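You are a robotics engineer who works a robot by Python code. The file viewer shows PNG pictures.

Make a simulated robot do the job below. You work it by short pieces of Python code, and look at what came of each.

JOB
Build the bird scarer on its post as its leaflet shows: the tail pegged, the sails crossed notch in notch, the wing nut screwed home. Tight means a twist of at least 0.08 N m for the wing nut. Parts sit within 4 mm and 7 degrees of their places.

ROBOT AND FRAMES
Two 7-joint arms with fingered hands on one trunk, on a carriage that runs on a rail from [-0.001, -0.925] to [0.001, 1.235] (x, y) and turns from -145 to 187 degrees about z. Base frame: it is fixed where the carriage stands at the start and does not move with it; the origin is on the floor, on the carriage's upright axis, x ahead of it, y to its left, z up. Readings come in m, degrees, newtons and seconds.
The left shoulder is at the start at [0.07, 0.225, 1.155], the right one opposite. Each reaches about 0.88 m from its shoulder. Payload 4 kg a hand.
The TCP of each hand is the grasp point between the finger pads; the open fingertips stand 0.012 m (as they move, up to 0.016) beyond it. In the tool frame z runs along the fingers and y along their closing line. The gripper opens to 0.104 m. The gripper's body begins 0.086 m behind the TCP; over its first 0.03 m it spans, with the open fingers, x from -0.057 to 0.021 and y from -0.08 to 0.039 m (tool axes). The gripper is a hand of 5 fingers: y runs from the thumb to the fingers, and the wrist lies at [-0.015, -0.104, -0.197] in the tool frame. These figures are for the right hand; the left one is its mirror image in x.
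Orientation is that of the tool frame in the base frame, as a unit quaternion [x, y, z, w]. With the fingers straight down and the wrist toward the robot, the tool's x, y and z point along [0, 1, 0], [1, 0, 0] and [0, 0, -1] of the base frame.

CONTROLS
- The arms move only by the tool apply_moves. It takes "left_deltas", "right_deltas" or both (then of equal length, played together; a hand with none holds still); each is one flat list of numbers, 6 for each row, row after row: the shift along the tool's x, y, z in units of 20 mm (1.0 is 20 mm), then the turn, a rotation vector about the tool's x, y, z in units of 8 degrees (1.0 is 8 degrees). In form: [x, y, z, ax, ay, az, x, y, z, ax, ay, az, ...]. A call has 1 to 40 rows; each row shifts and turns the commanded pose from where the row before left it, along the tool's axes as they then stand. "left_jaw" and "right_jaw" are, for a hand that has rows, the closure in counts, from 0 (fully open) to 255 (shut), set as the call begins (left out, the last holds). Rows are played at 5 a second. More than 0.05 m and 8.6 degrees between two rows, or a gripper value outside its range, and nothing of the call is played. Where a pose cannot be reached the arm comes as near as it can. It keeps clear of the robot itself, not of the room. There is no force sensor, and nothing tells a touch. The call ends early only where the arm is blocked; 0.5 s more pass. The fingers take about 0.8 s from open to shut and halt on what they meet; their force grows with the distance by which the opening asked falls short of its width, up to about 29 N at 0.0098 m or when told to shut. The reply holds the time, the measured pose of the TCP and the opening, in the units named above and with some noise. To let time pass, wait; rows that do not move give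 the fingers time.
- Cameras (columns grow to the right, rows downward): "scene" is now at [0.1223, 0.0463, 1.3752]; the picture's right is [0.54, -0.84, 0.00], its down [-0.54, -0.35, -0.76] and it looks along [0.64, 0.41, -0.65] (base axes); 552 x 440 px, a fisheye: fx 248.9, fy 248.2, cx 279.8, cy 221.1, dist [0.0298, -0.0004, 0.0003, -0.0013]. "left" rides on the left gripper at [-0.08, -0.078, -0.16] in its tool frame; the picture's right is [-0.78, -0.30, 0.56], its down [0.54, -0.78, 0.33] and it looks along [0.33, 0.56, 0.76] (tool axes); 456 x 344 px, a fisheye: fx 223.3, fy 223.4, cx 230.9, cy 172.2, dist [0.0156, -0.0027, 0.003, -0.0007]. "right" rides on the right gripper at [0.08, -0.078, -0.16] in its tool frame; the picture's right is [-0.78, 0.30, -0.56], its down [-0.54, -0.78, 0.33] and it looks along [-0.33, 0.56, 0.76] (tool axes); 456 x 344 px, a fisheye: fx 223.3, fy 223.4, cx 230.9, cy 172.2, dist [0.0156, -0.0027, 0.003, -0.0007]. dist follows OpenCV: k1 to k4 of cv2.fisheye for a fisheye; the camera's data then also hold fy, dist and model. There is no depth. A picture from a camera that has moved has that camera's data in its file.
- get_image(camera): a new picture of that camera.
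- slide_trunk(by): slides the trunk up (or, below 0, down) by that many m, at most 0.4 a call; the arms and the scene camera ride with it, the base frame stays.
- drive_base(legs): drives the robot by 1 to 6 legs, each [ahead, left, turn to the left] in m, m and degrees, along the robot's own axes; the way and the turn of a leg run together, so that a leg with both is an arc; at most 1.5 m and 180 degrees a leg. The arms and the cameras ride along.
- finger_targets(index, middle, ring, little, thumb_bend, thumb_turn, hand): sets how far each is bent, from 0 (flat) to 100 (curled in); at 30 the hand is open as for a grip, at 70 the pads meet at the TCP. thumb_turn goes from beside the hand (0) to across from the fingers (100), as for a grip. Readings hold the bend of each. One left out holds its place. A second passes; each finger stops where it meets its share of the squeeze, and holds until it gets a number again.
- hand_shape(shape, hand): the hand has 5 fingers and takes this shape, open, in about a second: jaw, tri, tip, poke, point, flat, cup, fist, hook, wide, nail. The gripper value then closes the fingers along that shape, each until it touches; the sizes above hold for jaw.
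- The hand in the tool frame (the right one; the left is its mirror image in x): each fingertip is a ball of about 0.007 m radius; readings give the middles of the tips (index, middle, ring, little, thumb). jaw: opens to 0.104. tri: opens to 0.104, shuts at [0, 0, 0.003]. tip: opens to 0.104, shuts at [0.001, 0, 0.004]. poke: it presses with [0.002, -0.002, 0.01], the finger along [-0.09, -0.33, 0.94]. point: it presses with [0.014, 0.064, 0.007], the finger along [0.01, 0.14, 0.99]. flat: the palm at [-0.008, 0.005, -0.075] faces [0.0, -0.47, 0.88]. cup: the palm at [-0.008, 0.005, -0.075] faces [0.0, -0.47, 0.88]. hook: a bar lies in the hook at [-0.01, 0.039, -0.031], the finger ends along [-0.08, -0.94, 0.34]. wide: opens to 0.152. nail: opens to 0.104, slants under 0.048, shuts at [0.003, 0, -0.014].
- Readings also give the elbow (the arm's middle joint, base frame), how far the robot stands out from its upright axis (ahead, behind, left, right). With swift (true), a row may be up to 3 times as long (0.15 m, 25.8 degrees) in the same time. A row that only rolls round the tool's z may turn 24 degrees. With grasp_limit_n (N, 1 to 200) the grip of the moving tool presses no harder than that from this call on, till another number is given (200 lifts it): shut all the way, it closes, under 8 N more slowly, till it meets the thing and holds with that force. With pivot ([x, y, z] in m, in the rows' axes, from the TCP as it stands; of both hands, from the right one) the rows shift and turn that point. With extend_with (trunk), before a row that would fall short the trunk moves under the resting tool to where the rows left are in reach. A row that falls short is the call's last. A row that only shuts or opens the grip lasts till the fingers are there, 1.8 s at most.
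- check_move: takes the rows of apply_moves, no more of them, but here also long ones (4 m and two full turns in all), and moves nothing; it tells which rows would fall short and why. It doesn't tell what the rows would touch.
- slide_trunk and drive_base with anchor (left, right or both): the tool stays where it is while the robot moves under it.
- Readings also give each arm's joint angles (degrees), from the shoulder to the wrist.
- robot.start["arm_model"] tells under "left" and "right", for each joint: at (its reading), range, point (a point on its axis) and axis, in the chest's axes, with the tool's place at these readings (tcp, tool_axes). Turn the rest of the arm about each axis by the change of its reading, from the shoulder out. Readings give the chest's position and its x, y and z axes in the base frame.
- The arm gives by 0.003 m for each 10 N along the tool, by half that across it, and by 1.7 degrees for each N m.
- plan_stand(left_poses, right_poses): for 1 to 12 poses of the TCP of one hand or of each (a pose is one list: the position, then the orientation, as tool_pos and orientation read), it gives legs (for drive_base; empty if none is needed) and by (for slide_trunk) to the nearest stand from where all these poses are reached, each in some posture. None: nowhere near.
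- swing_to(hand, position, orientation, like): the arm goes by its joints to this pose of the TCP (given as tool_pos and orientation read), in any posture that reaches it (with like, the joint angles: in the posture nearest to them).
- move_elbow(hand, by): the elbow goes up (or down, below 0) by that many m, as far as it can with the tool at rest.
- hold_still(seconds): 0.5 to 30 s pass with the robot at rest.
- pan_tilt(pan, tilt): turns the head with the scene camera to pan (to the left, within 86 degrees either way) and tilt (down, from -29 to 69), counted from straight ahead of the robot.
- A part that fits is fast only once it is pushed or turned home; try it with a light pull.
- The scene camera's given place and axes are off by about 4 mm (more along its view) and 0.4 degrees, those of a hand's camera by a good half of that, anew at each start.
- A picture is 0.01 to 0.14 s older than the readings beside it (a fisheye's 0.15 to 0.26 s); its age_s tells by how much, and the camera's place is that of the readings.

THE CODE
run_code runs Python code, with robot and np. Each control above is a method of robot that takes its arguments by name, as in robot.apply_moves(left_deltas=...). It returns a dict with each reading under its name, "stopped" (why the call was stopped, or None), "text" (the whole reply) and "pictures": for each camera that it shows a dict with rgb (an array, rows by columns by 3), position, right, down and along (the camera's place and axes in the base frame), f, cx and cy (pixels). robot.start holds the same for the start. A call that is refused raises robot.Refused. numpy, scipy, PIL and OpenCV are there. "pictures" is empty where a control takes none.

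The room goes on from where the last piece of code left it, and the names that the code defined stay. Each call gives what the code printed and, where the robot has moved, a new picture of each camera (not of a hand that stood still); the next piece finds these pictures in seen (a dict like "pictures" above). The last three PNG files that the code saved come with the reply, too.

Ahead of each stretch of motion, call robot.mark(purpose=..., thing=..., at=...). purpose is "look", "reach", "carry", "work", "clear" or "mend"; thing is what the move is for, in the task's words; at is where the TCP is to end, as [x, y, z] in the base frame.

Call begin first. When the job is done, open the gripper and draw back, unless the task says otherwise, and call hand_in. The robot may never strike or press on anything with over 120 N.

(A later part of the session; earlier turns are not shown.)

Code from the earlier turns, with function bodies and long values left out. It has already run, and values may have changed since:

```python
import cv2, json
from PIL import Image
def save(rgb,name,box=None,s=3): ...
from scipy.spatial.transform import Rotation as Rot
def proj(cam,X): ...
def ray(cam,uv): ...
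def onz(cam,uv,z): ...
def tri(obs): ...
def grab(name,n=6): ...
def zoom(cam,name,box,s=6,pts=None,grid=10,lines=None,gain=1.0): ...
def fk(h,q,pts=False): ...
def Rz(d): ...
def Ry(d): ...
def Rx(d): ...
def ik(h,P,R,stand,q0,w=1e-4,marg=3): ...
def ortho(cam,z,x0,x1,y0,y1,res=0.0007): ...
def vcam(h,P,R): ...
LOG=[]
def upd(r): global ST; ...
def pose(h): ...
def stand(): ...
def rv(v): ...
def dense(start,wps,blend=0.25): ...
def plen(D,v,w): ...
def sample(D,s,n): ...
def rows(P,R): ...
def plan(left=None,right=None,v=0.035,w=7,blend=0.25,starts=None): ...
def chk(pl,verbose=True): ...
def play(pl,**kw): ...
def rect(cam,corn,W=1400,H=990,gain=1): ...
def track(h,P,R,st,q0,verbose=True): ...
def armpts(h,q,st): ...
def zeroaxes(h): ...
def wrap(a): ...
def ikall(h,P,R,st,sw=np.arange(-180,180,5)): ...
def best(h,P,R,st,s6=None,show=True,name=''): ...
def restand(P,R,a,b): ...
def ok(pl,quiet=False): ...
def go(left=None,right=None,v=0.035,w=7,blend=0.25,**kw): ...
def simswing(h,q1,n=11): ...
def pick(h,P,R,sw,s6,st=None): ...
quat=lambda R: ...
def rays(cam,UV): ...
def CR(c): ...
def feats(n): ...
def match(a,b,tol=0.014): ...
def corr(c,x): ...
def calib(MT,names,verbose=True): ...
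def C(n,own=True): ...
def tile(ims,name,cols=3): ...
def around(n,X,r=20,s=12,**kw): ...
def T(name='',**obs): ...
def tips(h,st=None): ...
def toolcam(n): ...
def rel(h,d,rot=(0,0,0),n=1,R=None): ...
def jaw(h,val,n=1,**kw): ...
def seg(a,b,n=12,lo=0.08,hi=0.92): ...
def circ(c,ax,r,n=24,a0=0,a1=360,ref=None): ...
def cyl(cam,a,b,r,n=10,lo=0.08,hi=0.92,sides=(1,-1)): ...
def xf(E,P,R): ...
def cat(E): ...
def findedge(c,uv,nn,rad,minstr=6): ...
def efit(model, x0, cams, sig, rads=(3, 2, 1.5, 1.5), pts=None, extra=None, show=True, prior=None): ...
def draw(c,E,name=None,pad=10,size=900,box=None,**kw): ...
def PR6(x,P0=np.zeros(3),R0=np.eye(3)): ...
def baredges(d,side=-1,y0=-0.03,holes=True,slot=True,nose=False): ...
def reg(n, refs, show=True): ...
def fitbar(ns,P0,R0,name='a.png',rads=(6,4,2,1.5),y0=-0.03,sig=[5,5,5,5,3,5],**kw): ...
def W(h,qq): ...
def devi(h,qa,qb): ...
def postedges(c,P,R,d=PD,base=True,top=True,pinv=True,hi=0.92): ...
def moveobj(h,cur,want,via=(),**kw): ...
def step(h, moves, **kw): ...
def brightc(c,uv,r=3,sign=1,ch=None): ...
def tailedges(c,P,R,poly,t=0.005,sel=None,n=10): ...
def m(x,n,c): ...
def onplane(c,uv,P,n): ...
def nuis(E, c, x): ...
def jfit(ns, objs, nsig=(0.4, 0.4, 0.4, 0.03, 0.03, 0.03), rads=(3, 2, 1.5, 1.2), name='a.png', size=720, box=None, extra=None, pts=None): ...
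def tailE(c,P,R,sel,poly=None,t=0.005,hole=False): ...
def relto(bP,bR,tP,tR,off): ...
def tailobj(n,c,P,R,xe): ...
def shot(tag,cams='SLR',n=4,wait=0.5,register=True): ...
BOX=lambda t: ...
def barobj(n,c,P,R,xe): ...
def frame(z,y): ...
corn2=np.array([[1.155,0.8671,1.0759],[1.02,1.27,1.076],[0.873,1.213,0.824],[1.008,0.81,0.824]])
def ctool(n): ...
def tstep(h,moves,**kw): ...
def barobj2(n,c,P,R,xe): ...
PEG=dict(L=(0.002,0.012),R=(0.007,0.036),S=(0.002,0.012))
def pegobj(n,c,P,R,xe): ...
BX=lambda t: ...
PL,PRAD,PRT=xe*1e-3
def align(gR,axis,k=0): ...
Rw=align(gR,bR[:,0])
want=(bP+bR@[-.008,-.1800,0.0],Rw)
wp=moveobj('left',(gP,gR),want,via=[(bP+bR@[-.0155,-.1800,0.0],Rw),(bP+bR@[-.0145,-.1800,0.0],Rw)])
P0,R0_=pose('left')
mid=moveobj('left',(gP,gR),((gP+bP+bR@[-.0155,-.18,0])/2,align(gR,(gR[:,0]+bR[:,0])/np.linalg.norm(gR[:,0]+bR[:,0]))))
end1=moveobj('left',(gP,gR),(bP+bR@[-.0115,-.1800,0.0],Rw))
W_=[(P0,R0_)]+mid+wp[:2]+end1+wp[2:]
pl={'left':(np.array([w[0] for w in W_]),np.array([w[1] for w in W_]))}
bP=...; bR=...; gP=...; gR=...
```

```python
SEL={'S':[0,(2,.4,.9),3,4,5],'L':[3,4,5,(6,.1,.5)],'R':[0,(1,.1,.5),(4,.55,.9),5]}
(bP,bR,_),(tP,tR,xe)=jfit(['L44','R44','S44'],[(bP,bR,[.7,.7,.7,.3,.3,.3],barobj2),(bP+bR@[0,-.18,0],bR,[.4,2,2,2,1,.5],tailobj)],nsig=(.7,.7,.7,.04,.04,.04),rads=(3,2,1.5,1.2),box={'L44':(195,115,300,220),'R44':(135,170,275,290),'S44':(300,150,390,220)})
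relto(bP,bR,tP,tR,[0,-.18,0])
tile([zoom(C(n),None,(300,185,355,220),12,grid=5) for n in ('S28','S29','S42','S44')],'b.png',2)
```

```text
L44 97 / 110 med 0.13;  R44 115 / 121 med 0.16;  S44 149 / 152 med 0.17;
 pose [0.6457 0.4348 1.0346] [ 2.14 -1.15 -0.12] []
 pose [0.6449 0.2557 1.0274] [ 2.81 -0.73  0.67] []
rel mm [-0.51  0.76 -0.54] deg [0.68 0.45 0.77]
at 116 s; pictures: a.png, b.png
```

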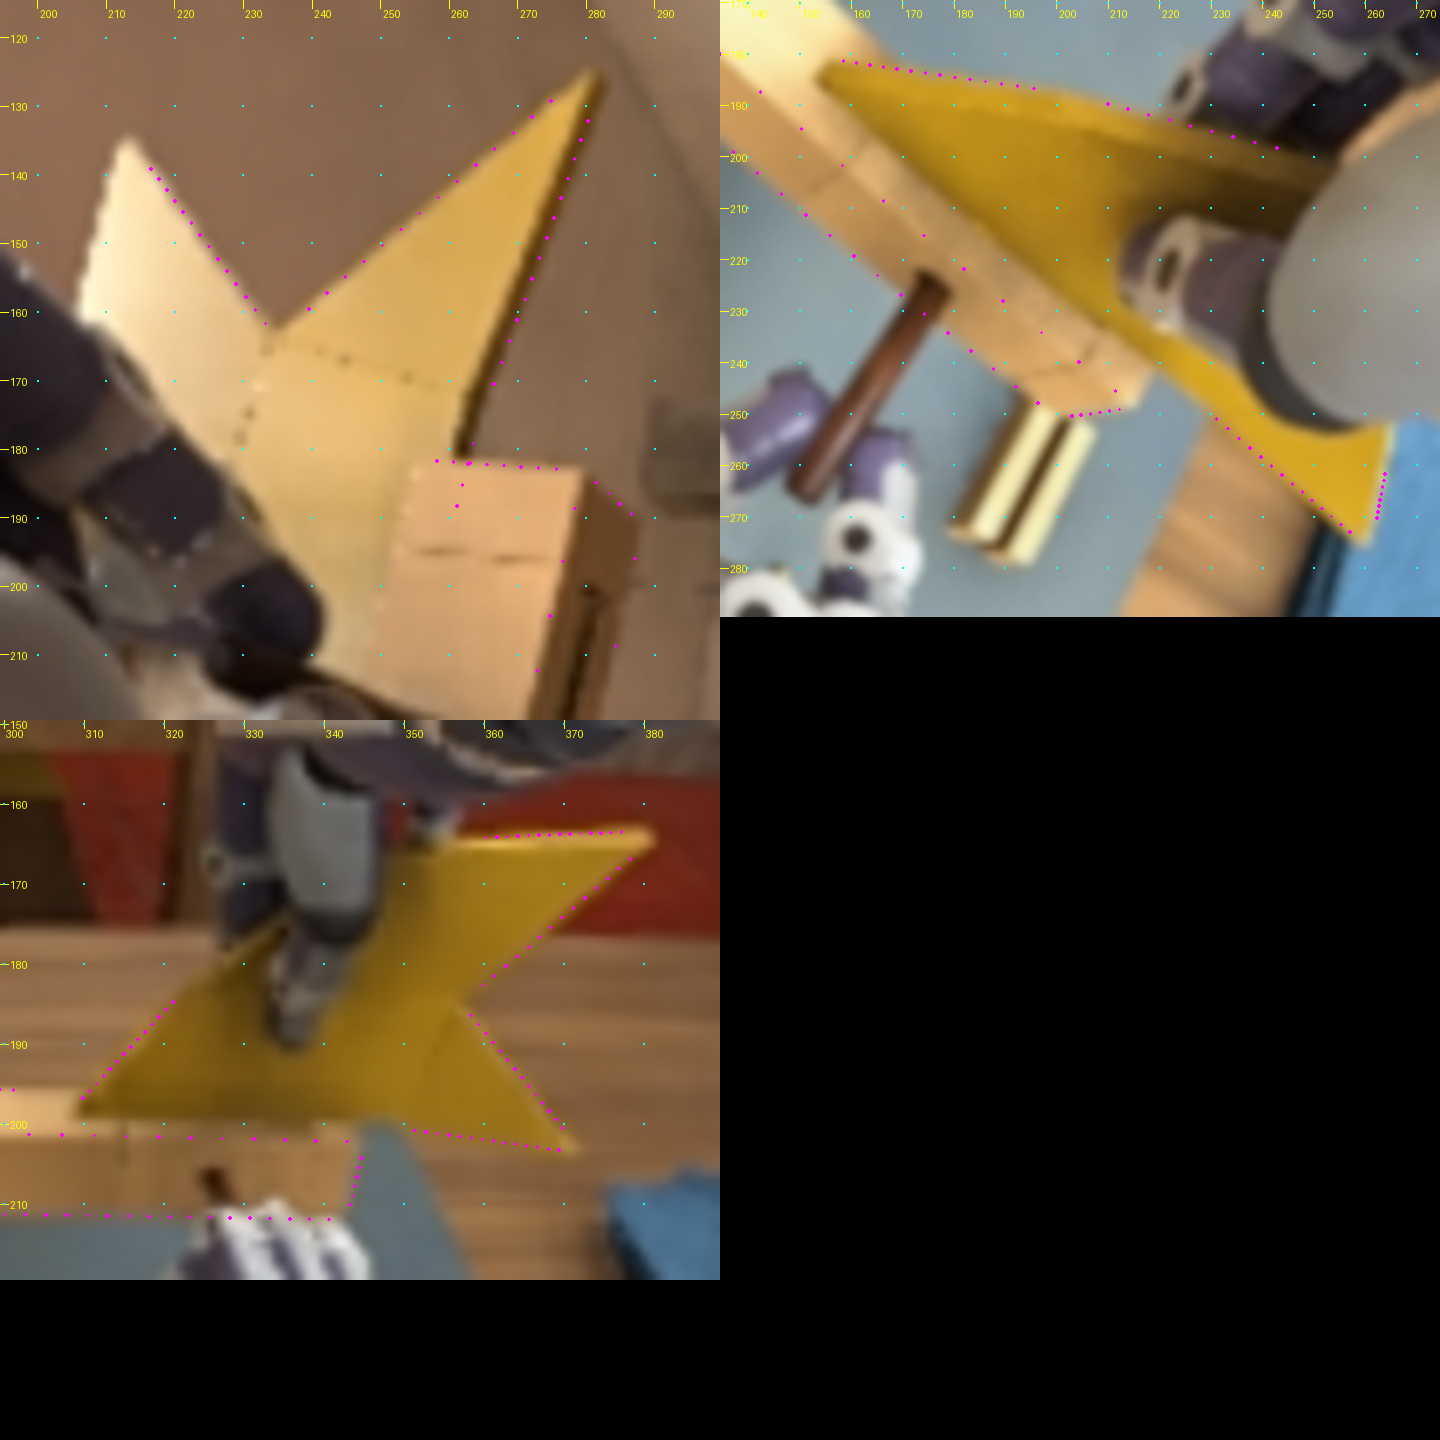

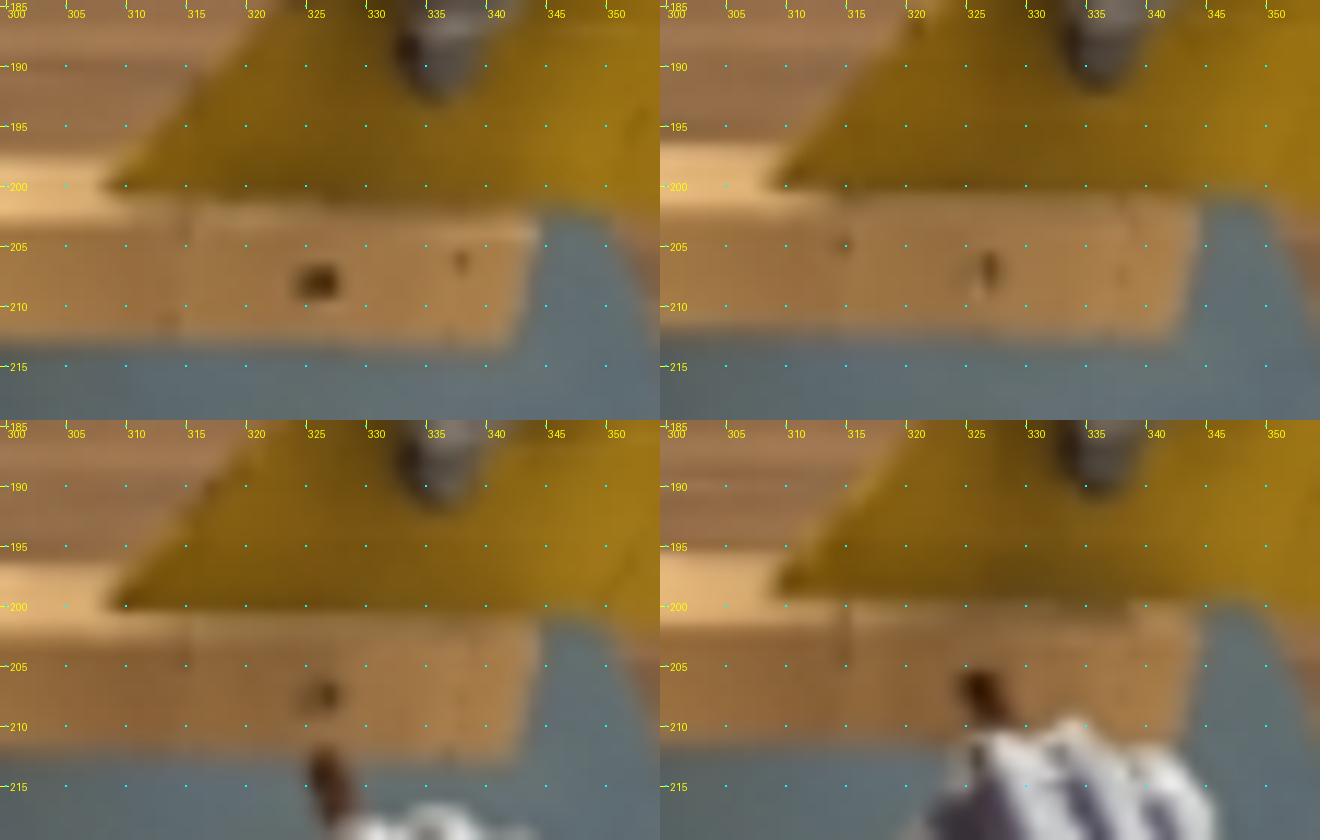

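```python
ax=bR[:,0]
robot.mark(purpose='work',thing='push the peg through the tail',at=(pose('left')[0]+ax*0.034).tolist())
lr=np.r_[rel('left',ax*0.003+[0,.0006,-.0005],n=2),rel('left',ax*0.011,n=5)];rr=np.r_[rel('right',[0,0,-.001],n=2),np.zeros((5,6))]
p0=pose('left')[0];upd(robot.apply_moves(left_deltas=lr.ravel().tolist(),right_deltas=rr.ravel().tolist()));print(pose('left')[0]-p0)
shot('45');PEG['R']=(0.024,0.04)
def pegobj(n,c,P,R,xe):
    cl=dict(position=R.T@(c['position']-P));E=[]
    if n[0]=='R': E+=cyl(cl,[-PEG['R'][0],0,0],[-PEG['R'][1],0,0],PRAD,8,0,1)+[circ([-PL,0,0],[1,0,0],PRT,7,130,230,ref=cl['position'])]
    if n[0]=='L': E+=[circ([-PL+.001,0,0],[1,0,0],PRAD-.0003,9,110,250,ref=cl['position'])]
    return xf(E,P,R)
(bP,bR,_),(gP,gR,xe)=jfit(['L45','R45','S45'],[(bP,bR,[.7,.7,.7,.3,.3,.3],barobj2),(gP+ax*.013,gR,[4,1,1,.01,2,2],pegobj)],nsig=(.7,.7,.7,.04,.04,.04),rads=(4,3,2,1.5,1.2),box=BX('45'))
relto(bP,bR,gP,gR,[-.012,-.18,0])
```

```text
[0.0151 0.002  0.0002]
S45 1196 [-0.58  0.31 -0.37  0.03 -0.   -0.07] [0.34 0.16 0.29 0.01 0.01 0.01]
L45 291 [ 0.42 -0.59 -0.26 -0.02 -0.01 -0.09] [0.88 0.71 0.77 0.02 0.03 0.04]
R45 602 [-0.12 -0.71  0.59 -0.1  -0.12 -0.03] [0.27 0.36 0.44 0.02 0.01 0.01]
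  L45 66 / 73 med 0.15;  R45 97 / 99 med 0.09;  S45 76 / 82 med 0.22;
 pose [0.6449 0.4346 1.035 ] [ 2.38 -1.3  -0.34] []
 pose [0.6507 0.2544 1.0281] [ 0.04 -1.09 -2.14] []
rel mm [18.62 -0.3   0.4 ] deg [-2.37  0.18 -1.81]
at 119 s; pictures: scene, left, a.png
```

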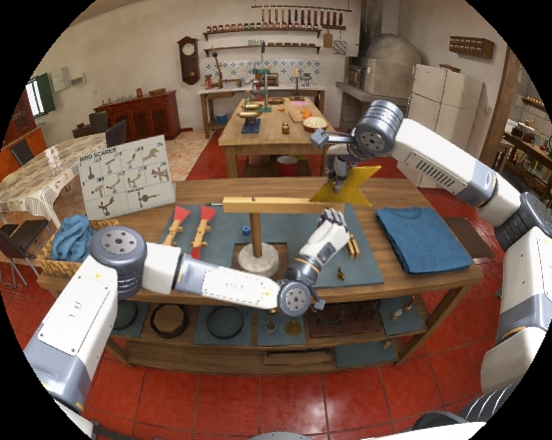

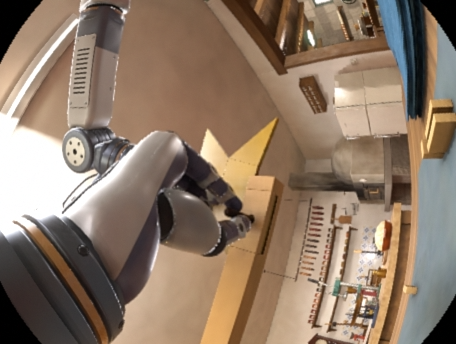

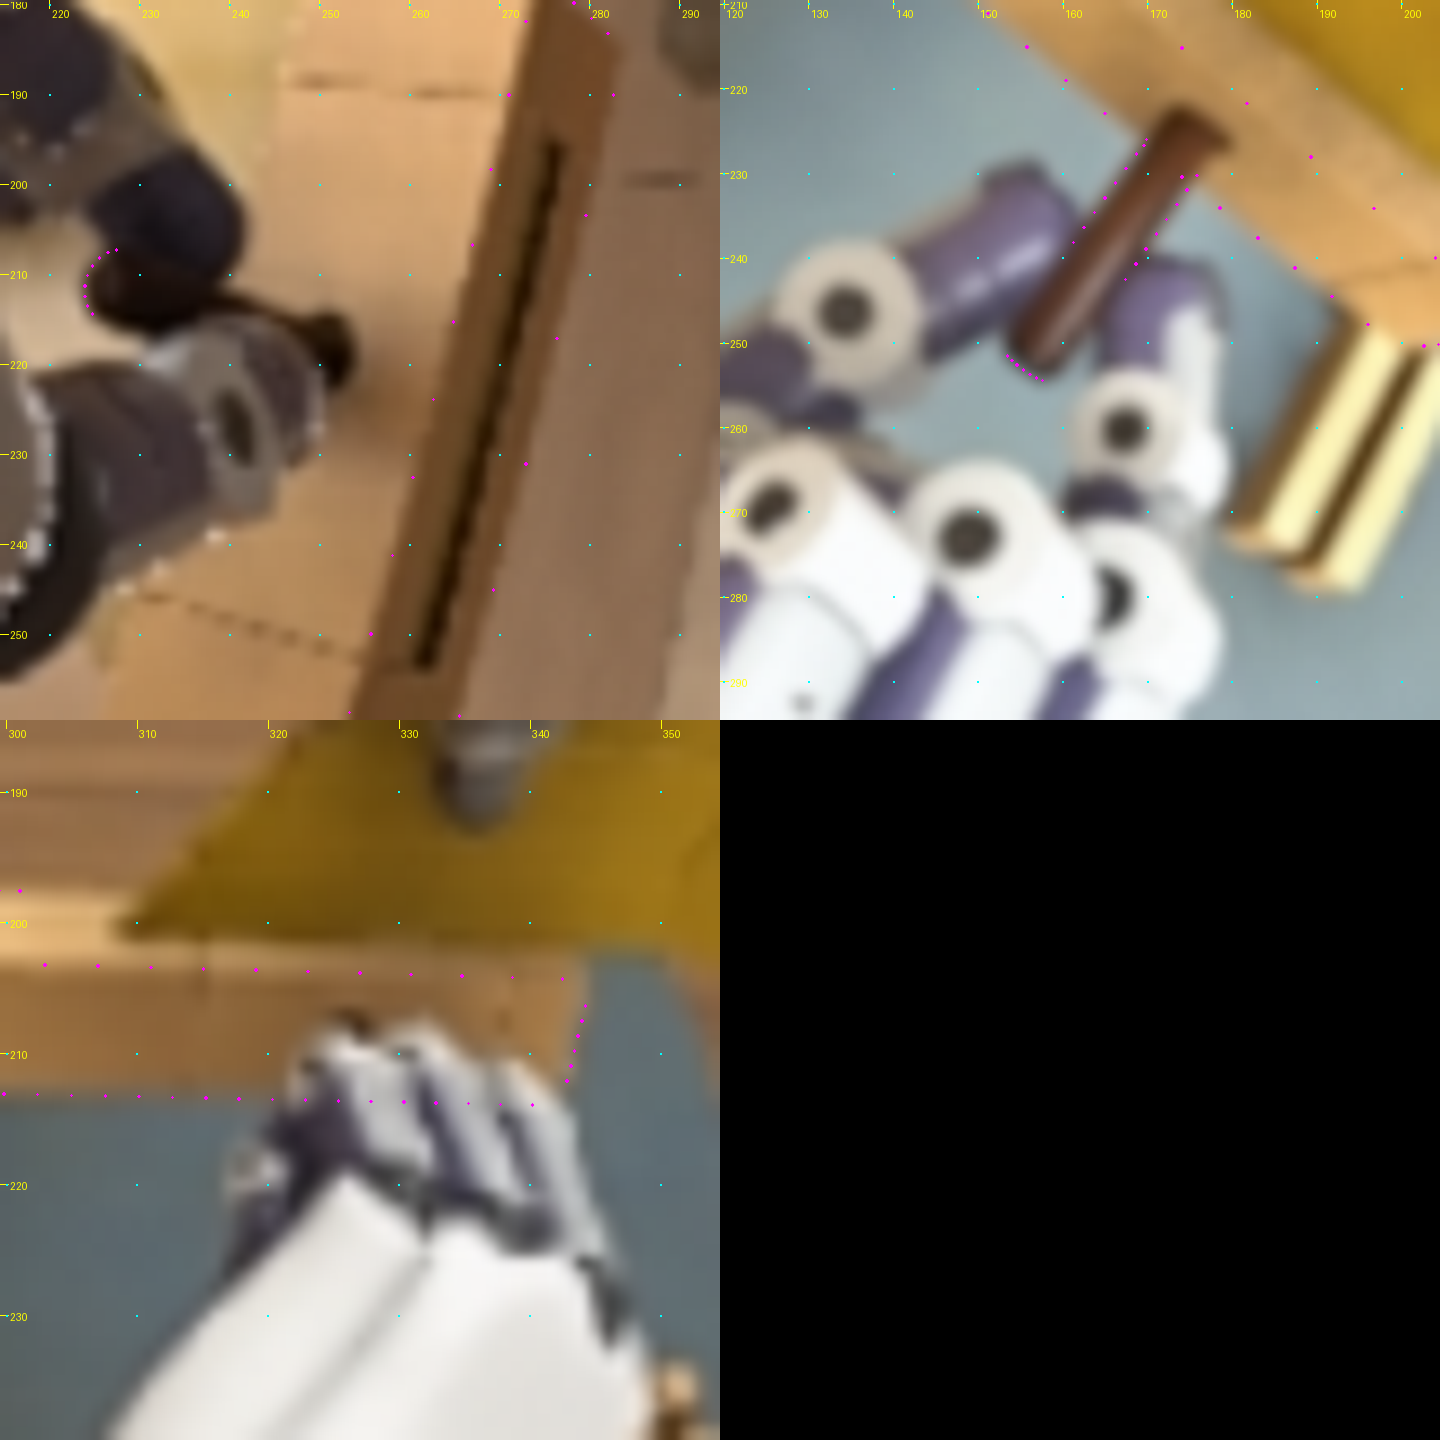

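```python
step('left',[(ax*6+[0,-1,0],[0,0,0],3),(ax*12.5,[0,0,0],5)])
shot('46');PEG['R']=(0.042,0.052)
(bP,bR,_),(gP,gR,xe)=jfit(['L46','R46','S46'],[(bP,bR,[.7,.7,.7,.3,.3,.3],barobj2),(bP+bR@[.024,-.18,0],bR,[4,.3,.3,.01,.5,.5],pegobj)],nsig=(.7,.7,.7,.04,.04,.04),rads=(4,3,2,1.5,1.2),box=BX('46'))
relto(bP,bR,gP,gR,[-.012,-.18,0])
```

```text
left moved mm [15.3 -1.3 -0.6] at [0.6222 0.2538 1.0277] w 0.0051 t 120.6
S46 1525 [-0.84  0.55  0.38  0.05  0.   -0.07] [0.33 0.14 0.26 0.01 0.01 0.01]
L46 298 [ 0.28 -1.31  0.6  -0.07 -0.01 -0.07] [0.93 0.5  0.74 0.02 0.02 0.03]
R46 615 [ 0.13 -1.52  0.32 -0.   -0.05 -0.02] [0.22 0.35 0.38 0.02 0.01 0.01]
  L46 63 / 73 med 0.18;  R46 95 / 99 med 0.1;  S46 74 / 82 med 0.17;
 pose [0.6453 0.4349 1.035 ] [ 2.35 -1.67  0.4 ] []
 pose [0.6672 0.2545 1.028 ] [ 2.38 -1.49  0.26] []
rel mm [32.48 -0.75 -0.2 ] deg [ 0.03  0.18 -0.15]
at 121 s; pictures: scene, left, a.png
```

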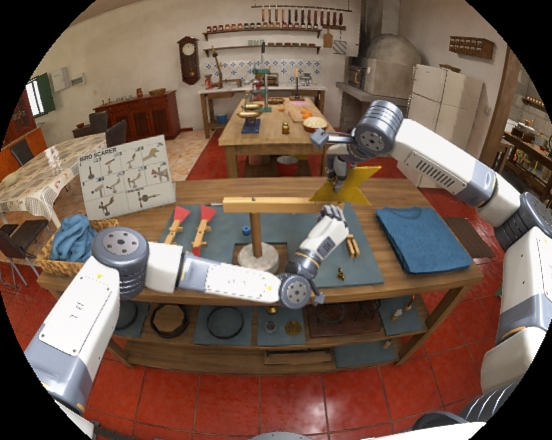

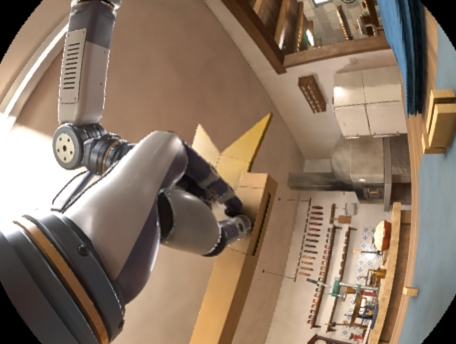

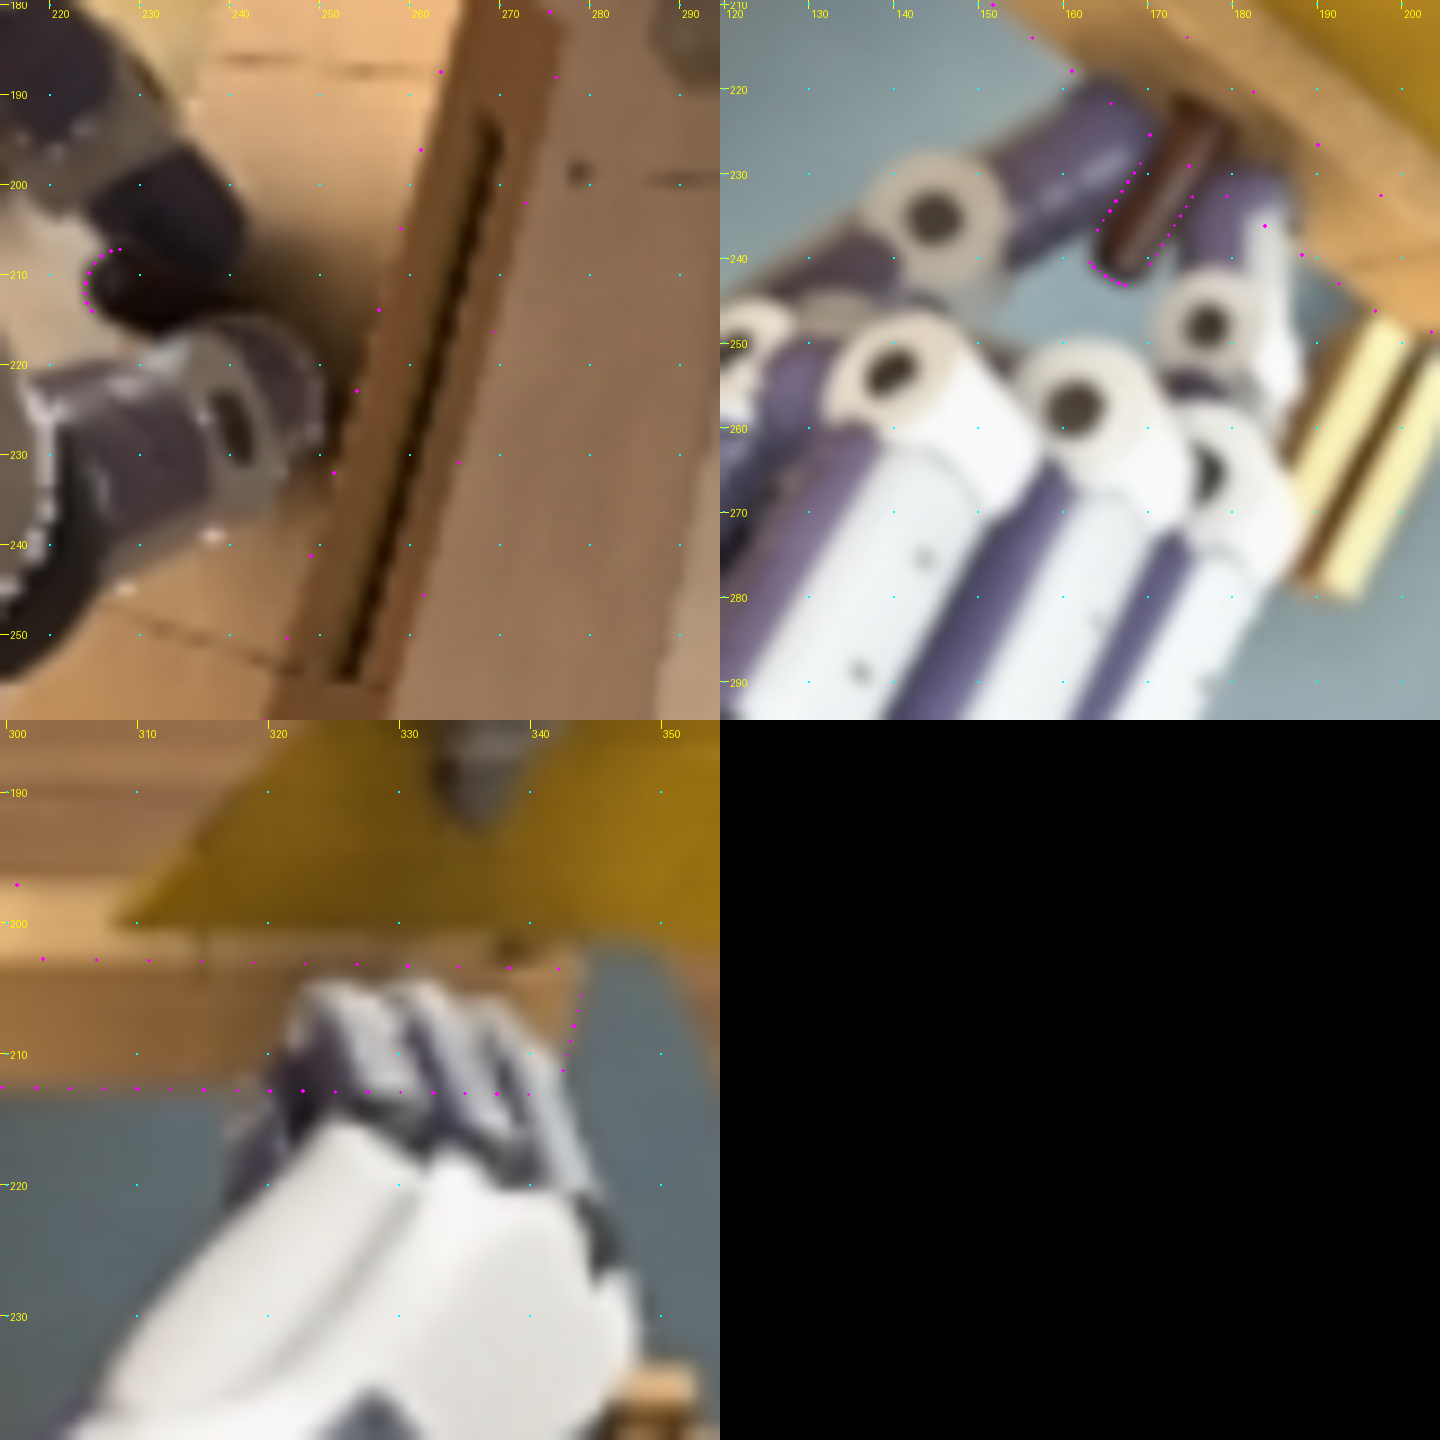

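```python
robot.mark(purpose='work',thing='push the peg home',at=(pose('left')[0]-ax*0.027).tolist())
step('left',[(-ax*1.5,[0,0,0],2),(-ax*29,[0,0,0],4)],left_jaw=215)
jaw('left',255,grasp_limit_n=15)
shot('47')
(bP,bR,_),(gP,gR,xe)=jfit(['L47','R47','S47'],[(bP,Rz(-.6)@bR,[.7,.7,.7,.3,.5,.5],barobj2),(bP+Rz(-.6)@bR@[.0205,-.18,0],bR,[4,.3,.3,.01,.5,.5],lambda n,c,P,R,xe:pegobj(n,c,P,R,xe) if n[0]=='R' else [])],nsig=(.7,.7,.7,.04,.04,.04),rads=(3,2,1.5,1.2),box=BX('47'))
relto(bP,bR,gP,gR,[-.012,-.18,0])
P,R=pose('left');print('peg end in tool',R.T@(gP-gR[:,0]*PL-P))
```

```text
left moved mm [-28.6   0.1  -0.2] at [0.5937 0.2537 1.0273] w 0.0142 t 123.3
left width 0.0 [70.0, 95.0, 97.0, 98.0, 70.0, 100.0] [[-1.1, 5.3, 4.1], [9.6, -4.0, -50.1], [25.6, -6.6, -58.0], [35.9, -7.5, -65.0], [0.9, -3.8, 3.1]]
S47 1181 [-0.84  0.58 -0.2   0.04  0.01 -0.06] [0.38 0.15 0.26 0.01 0.01 0.01]
L47 261 [-0.22 -1.39  0.57 -0.08 -0.05 -0.05] [0.94 0.79 0.82 0.02 0.03 0.04]
R47 668 [-0.13 -0.97  1.07  0.01 -0.04 -0.12] [0.23 0.37 0.39 0.02 0.01 0.01]
  L47 57 / 64 med 0.16;  R47 99 / 99 med 0.08;  S47 81 / 82 med 0.16;
 pose [0.6452 0.4353 1.0347] [ 2.4  -1.69 -0.04] []
 pose [0.6647 0.2549 1.0283] [ 2.35 -1.53  0.86] []
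rel mm [31.49 -0.5   0.54] deg [-0.02  0.2   0.9 ]
peg end in tool [-0.0001 -0.002   0.0156]
at 125 s; pictures: scene, left, a.png
```

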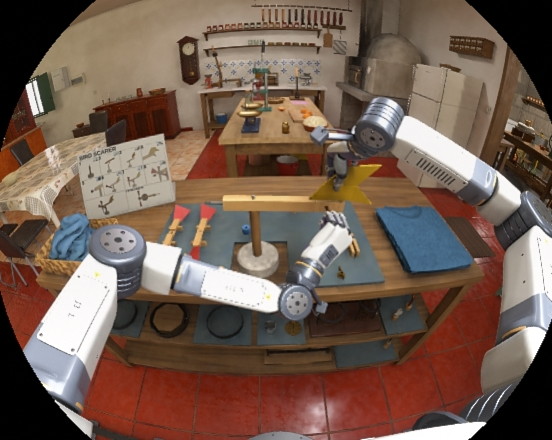

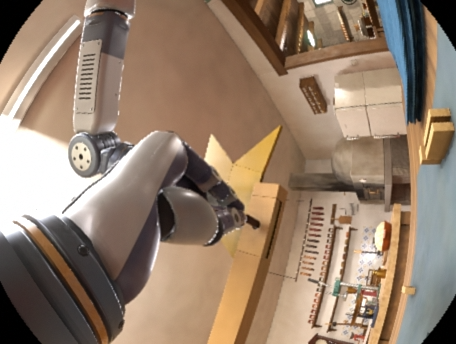

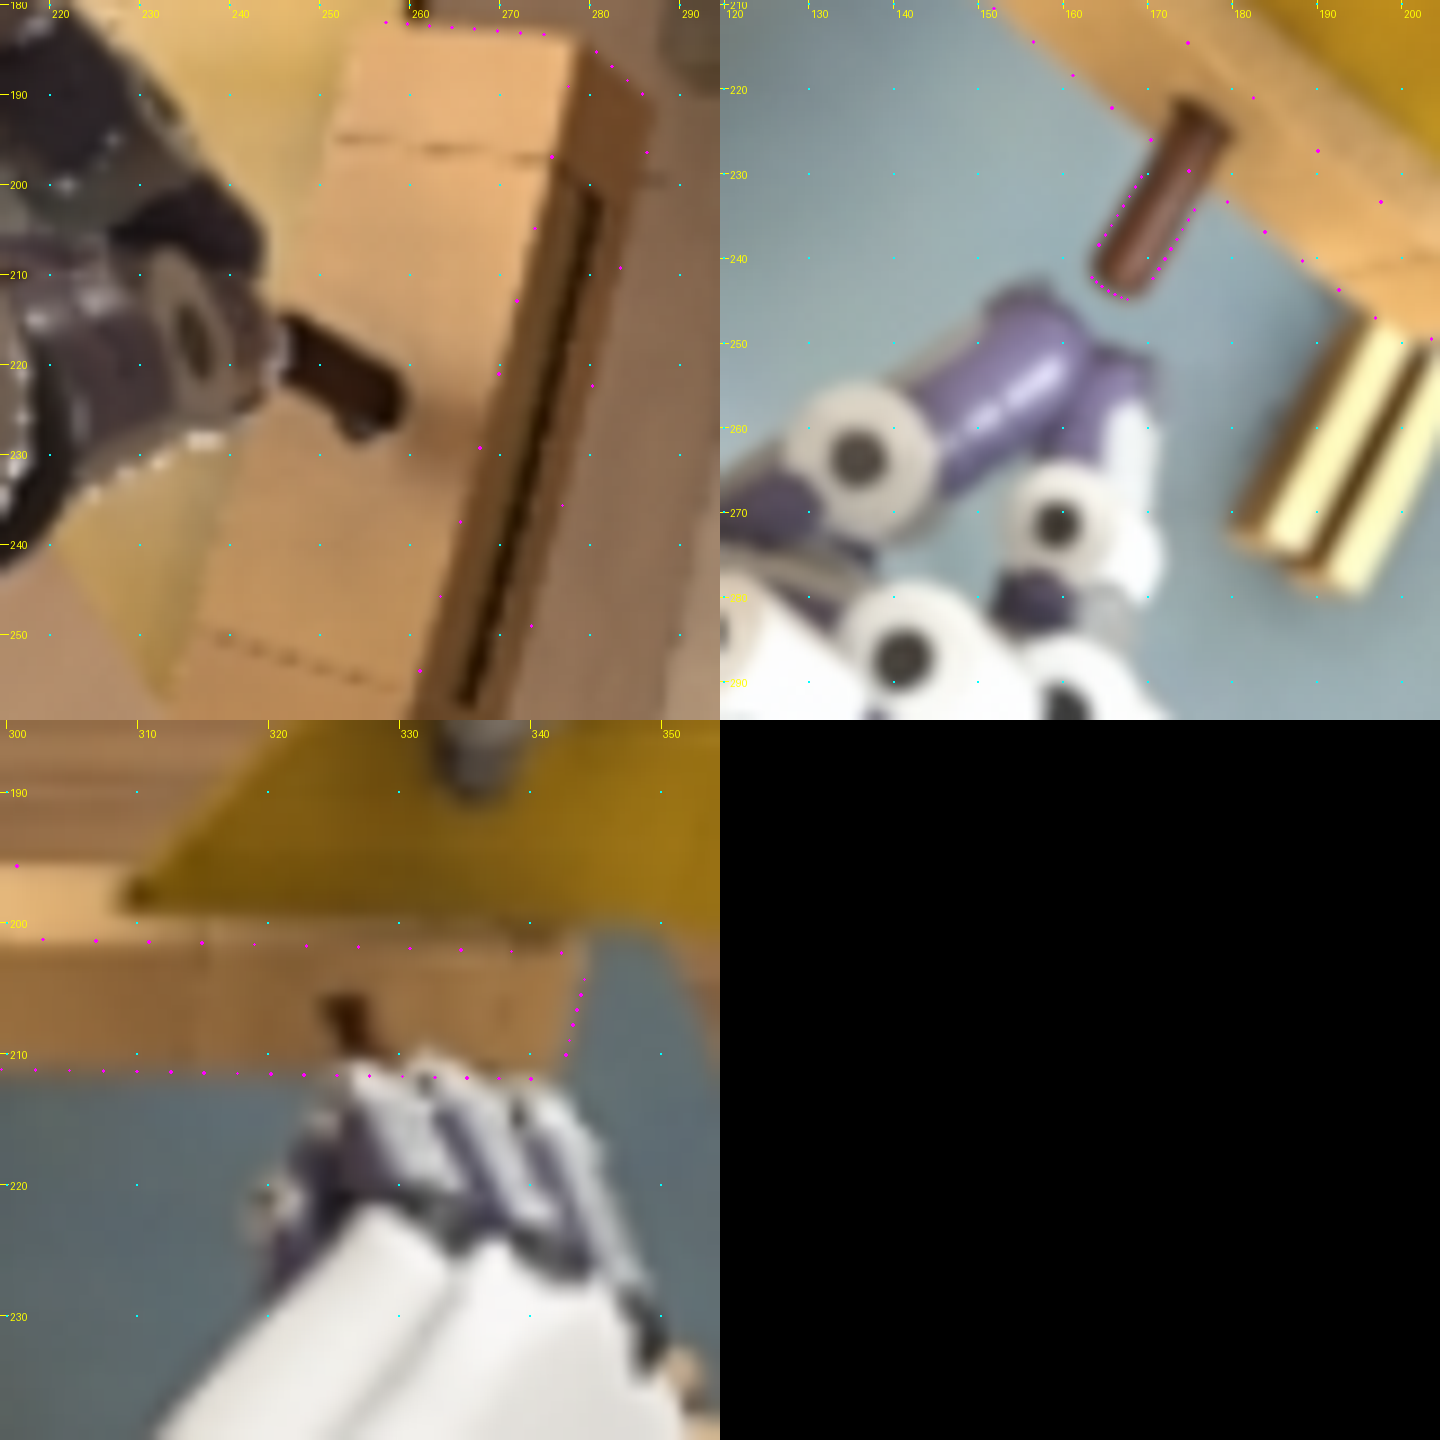

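```python
R=pose('left')[1]
step('left',[(R@[0,-2,0]+ax*3,[0,0,0],2),(ax*10,[0,0,0],5)])
shot('48');PEG['R']=(0.044,0.053)
pegR=lambda n,c,P,R,xe:pegobj(n,c,P,R,xe) if n[0]=='R' else []
(bP,bR,_),(gP,gR,xe)=jfit(['L48','R48','S48'],[(bP,bR,[.7,.7,.7,.3,.5,.5],barobj2),(bP+bR@[.026,-.18,0],bR,[4,.3,.3,.01,.5,.5],pegR)],nsig=(.7,.7,.7,.04,.04,.04),rads=(3,2,1.5,1.2),box=BX('48'))
relto(bP,bR,gP,gR,[-.012,-.18,0])
```

```text
left moved mm [13.3  1.7 -1.6] at [0.6071 0.2552 1.0256] w 0.0 t 126.8
S48 1193 [-0.62  0.54  0.57  0.05 -0.01 -0.06] [0.35 0.15 0.25 0.01 0.01 0.01]
L48 286 [-0.48 -1.64  0.71 -0.07  0.03 -0.13] [0.89 0.5  0.77 0.02 0.03 0.03]
R48 636 [-0.15 -0.5   0.01 -0.01 -0.05 -0.12] [0.26 0.37 0.39 0.02 0.01 0.01]
  L48 57 / 64 med 0.19;  R48 97 / 99 med 0.09;  S48 76 / 82 med 0.19;
 pose [0.6449 0.4358 1.0347] [ 2.32 -1.5  -0.11] []
 pose [0.6723 0.2552 1.0281] [ 2.4  -1.48  0.61] []
rel mm [39.56 -0.71 -0.04] deg [0.1  0.05 0.72]
at 127 s; pictures: scene, left, a.png
```

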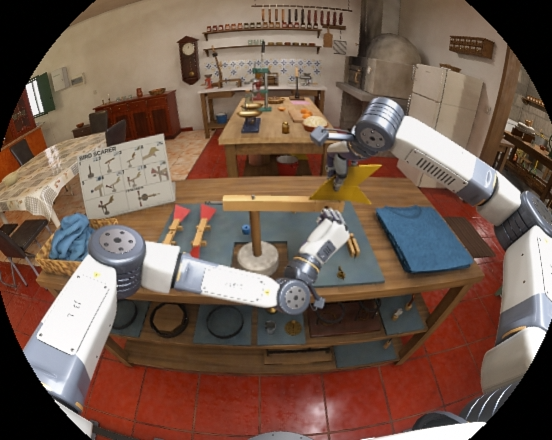

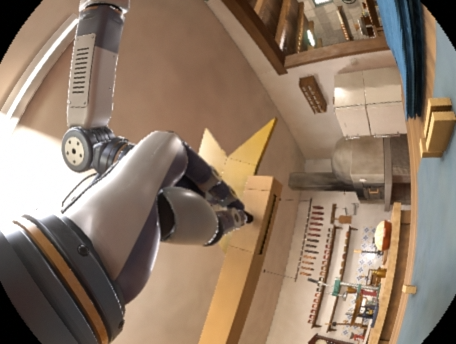

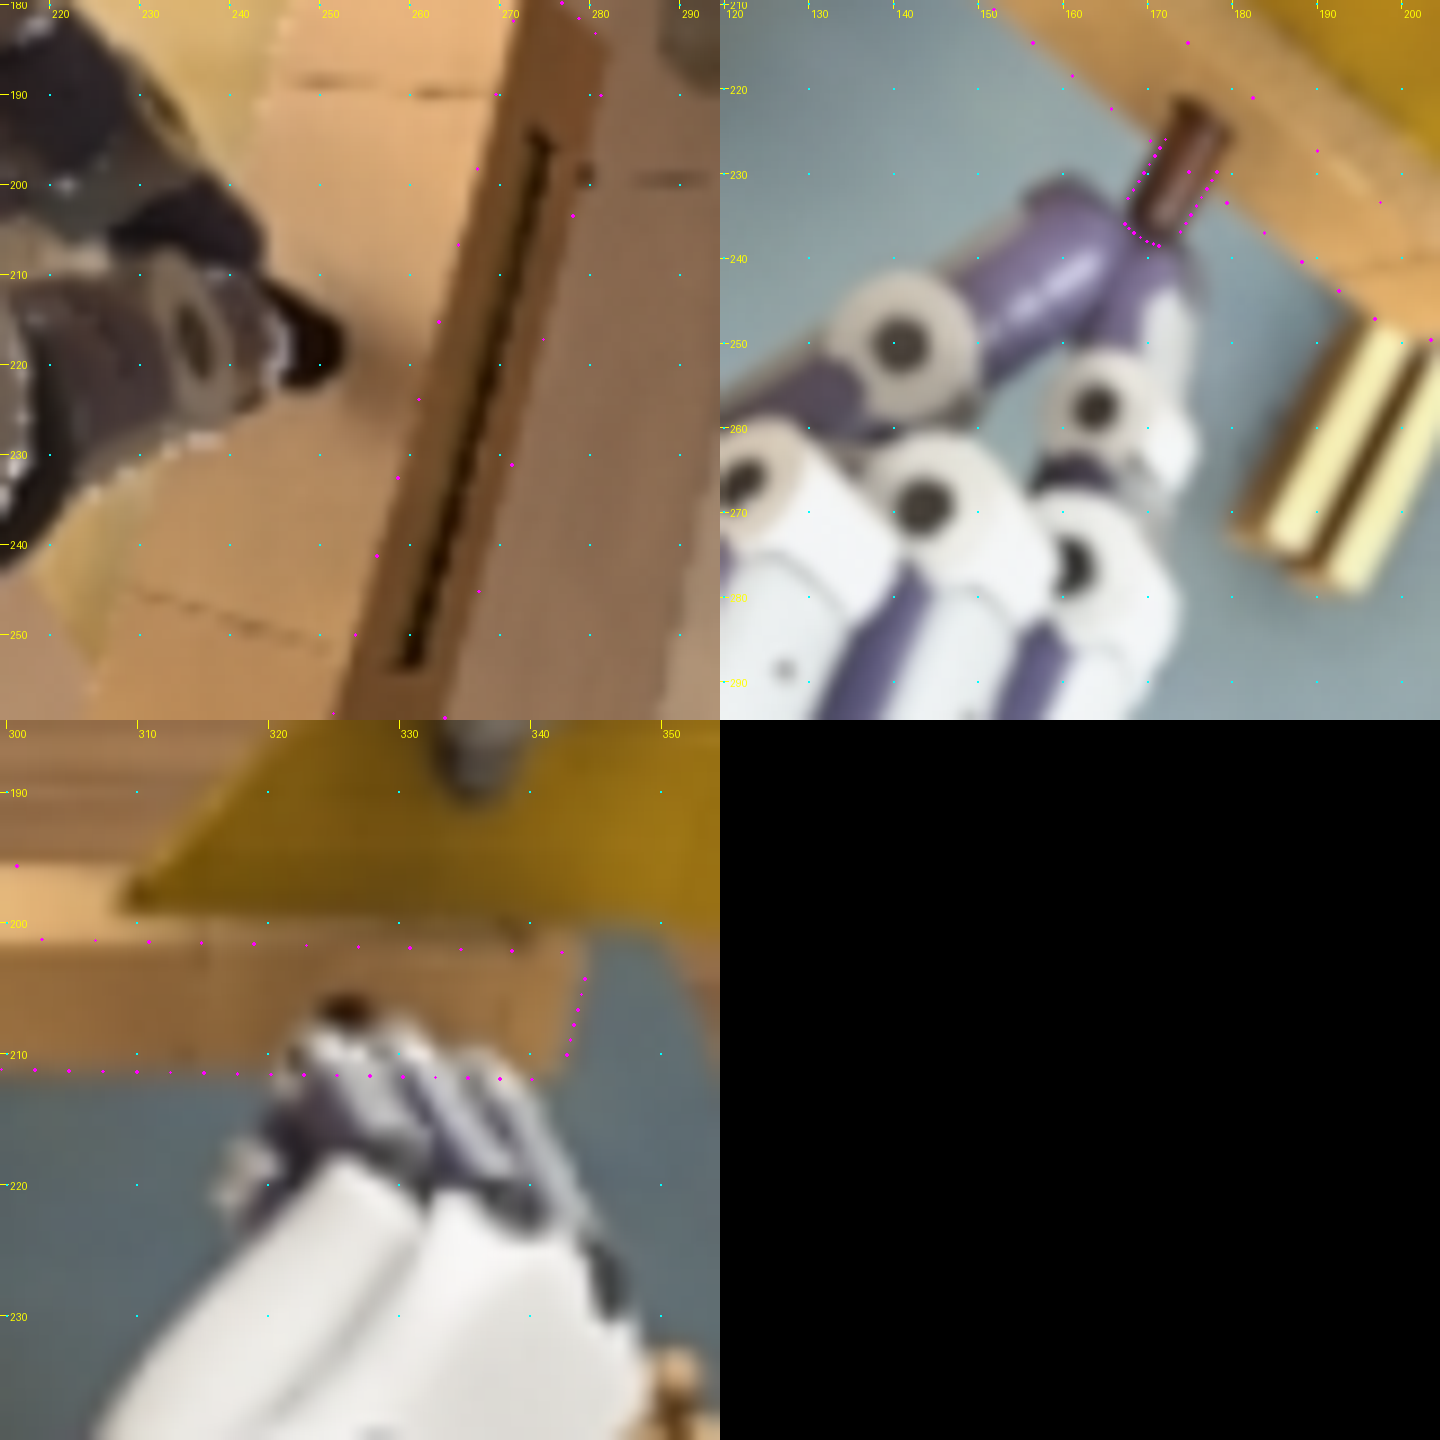

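```python
def rectbox(cam,corn,a0,a1,b0,b1,W,H):
    a,b=np.meshgrid(np.linspace(a0,a1,W),np.linspace(b0,b1,H))
    X=corn[1]+a.reshape(-1,1)*(corn[0]-corn[1])+b.reshape(-1,1)*(corn[2]-corn[1]);uv=proj(cam,X).astype(np.float32)
    return cv2.remap(cam['rgb'].astype(np.float32),uv[:,0].reshape(H,W),uv[:,1].reshape(H,W),cv2.INTER_LANCZOS4)
ims=[rectbox(C(n),corn2,0.56,0.90,0.74,1.0,1000,540) for n in ('L30','L31','L32','L34','L36','L39','L41','L29')]
ref=cv2.cvtColor(ims[0],cv2.COLOR_RGB2GRAY);acc=[]
for im in ims:
    Wm=np.eye(2,3,dtype=np.float32);g=cv2.cvtColor(im,cv2.COLOR_RGB2GRAY);mk=np.zeros(g.shape,np.uint8);mk[60:440,120:900]=1
    cc,Wm=cv2.findTransformECC(ref,g,Wm,cv2.MOTION_AFFINE,(3,200,1e-6),mk,15)
    acc.append(cv2.warpAffine(im,Wm,(1000,540),flags=cv2.INTER_CUBIC+cv2.WARP_INVERSE_MAP,borderMode=cv2.BORDER_REPLICATE));print(round(cc,3),end=' ')
A=np.mean(acc,0);B=A+1.5*(A-cv2.GaussianBlur(A,(0,0),9))
Image.fromarray(np.clip((B-60)*1.3,0,255).astype(np.uint8)).resize((1400,756)).save('a.png')
g=A.mean(2)
for xs in (520,560,600,620,630,640,650,660,680):
    p=np.median(g[170:190,xs])-g[190:340,xs];p=np.clip(p,0,None);print(xs,round((p*np.arange(190,340)).sum()/p.sum(),1),round(p.sum()))
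```

```text
1.0 0.998 0.999 0.999 0.998 0.998 0.997 0.995 520 254.5 3935
560 254.5 4027
600 254.1 4460
620 253.7 4791
630 253.8 5263
640 253.9 6007
650 253.8 6804
660 253.6 7115
680 253.0 6110
at 127 s; pictures: a.png
```

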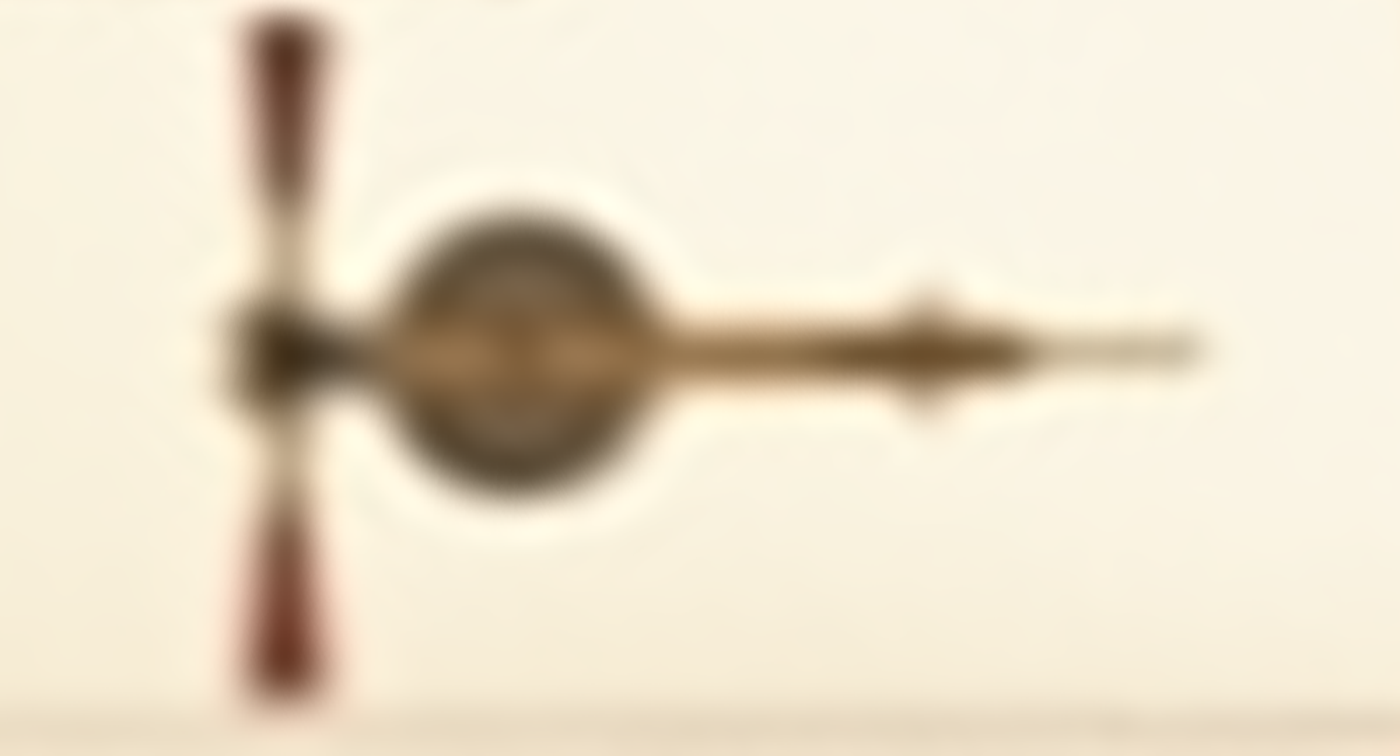

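```python
step('left',[(ax*2,[0,0,0],3)])
shot('49')
(bP,bR,_),(gP,gR,xe)=jfit(['L49','R49','S49'],[(bP,bR,[.7,.7,.7,.3,.5,.5],barobj2),(bP+bR@[.028,-.18,0],bR,[4,.3,.3,.01,.5,.5],pegR)],nsig=(.7,.7,.7,.04,.04,.04),rads=(3,2,1.5,1.2),name=None)
relto(bP,bR,gP,gR,[-.012,-.18,0])
tile([zoom(C(n),None,(150,210,200,260),14,grid=5) for n in ('R48','R49')],'a.png',2)
```

```text
left moved mm [ 1.4 -0.6  0.2] at [0.6085 0.2548 1.0258] w 0.0 t 128.2
S49 1184 [-0.69  0.33  0.19  0.03 -0.   -0.06] [0.37 0.15 0.28 0.01 0.01 0.01]
L49 275 [ 0.62 -0.53  1.03 -0.03 -0.   -0.12] [0.81 0.68 0.75 0.02 0.03 0.03]
R49 583 [-0.92 -0.76  1.11  0.02 -0.03 -0.1 ] [0.23 0.47 0.43 0.02 0.01 0.01]
  L49 56 / 64 med 0.09;  R49 97 / 99 med 0.09;  S49 76 / 82 med 0.16;
 pose [0.645  0.4363 1.0345] [ 2.32 -1.59 -0.13] []
 pose [0.6743 0.2557 1.0282] [ 2.32 -1.34  0.39] []
rel mm [41.53 -0.63  0.17] deg [0.02 0.27 0.51]
at 129 s; pictures: scene, a.png
```

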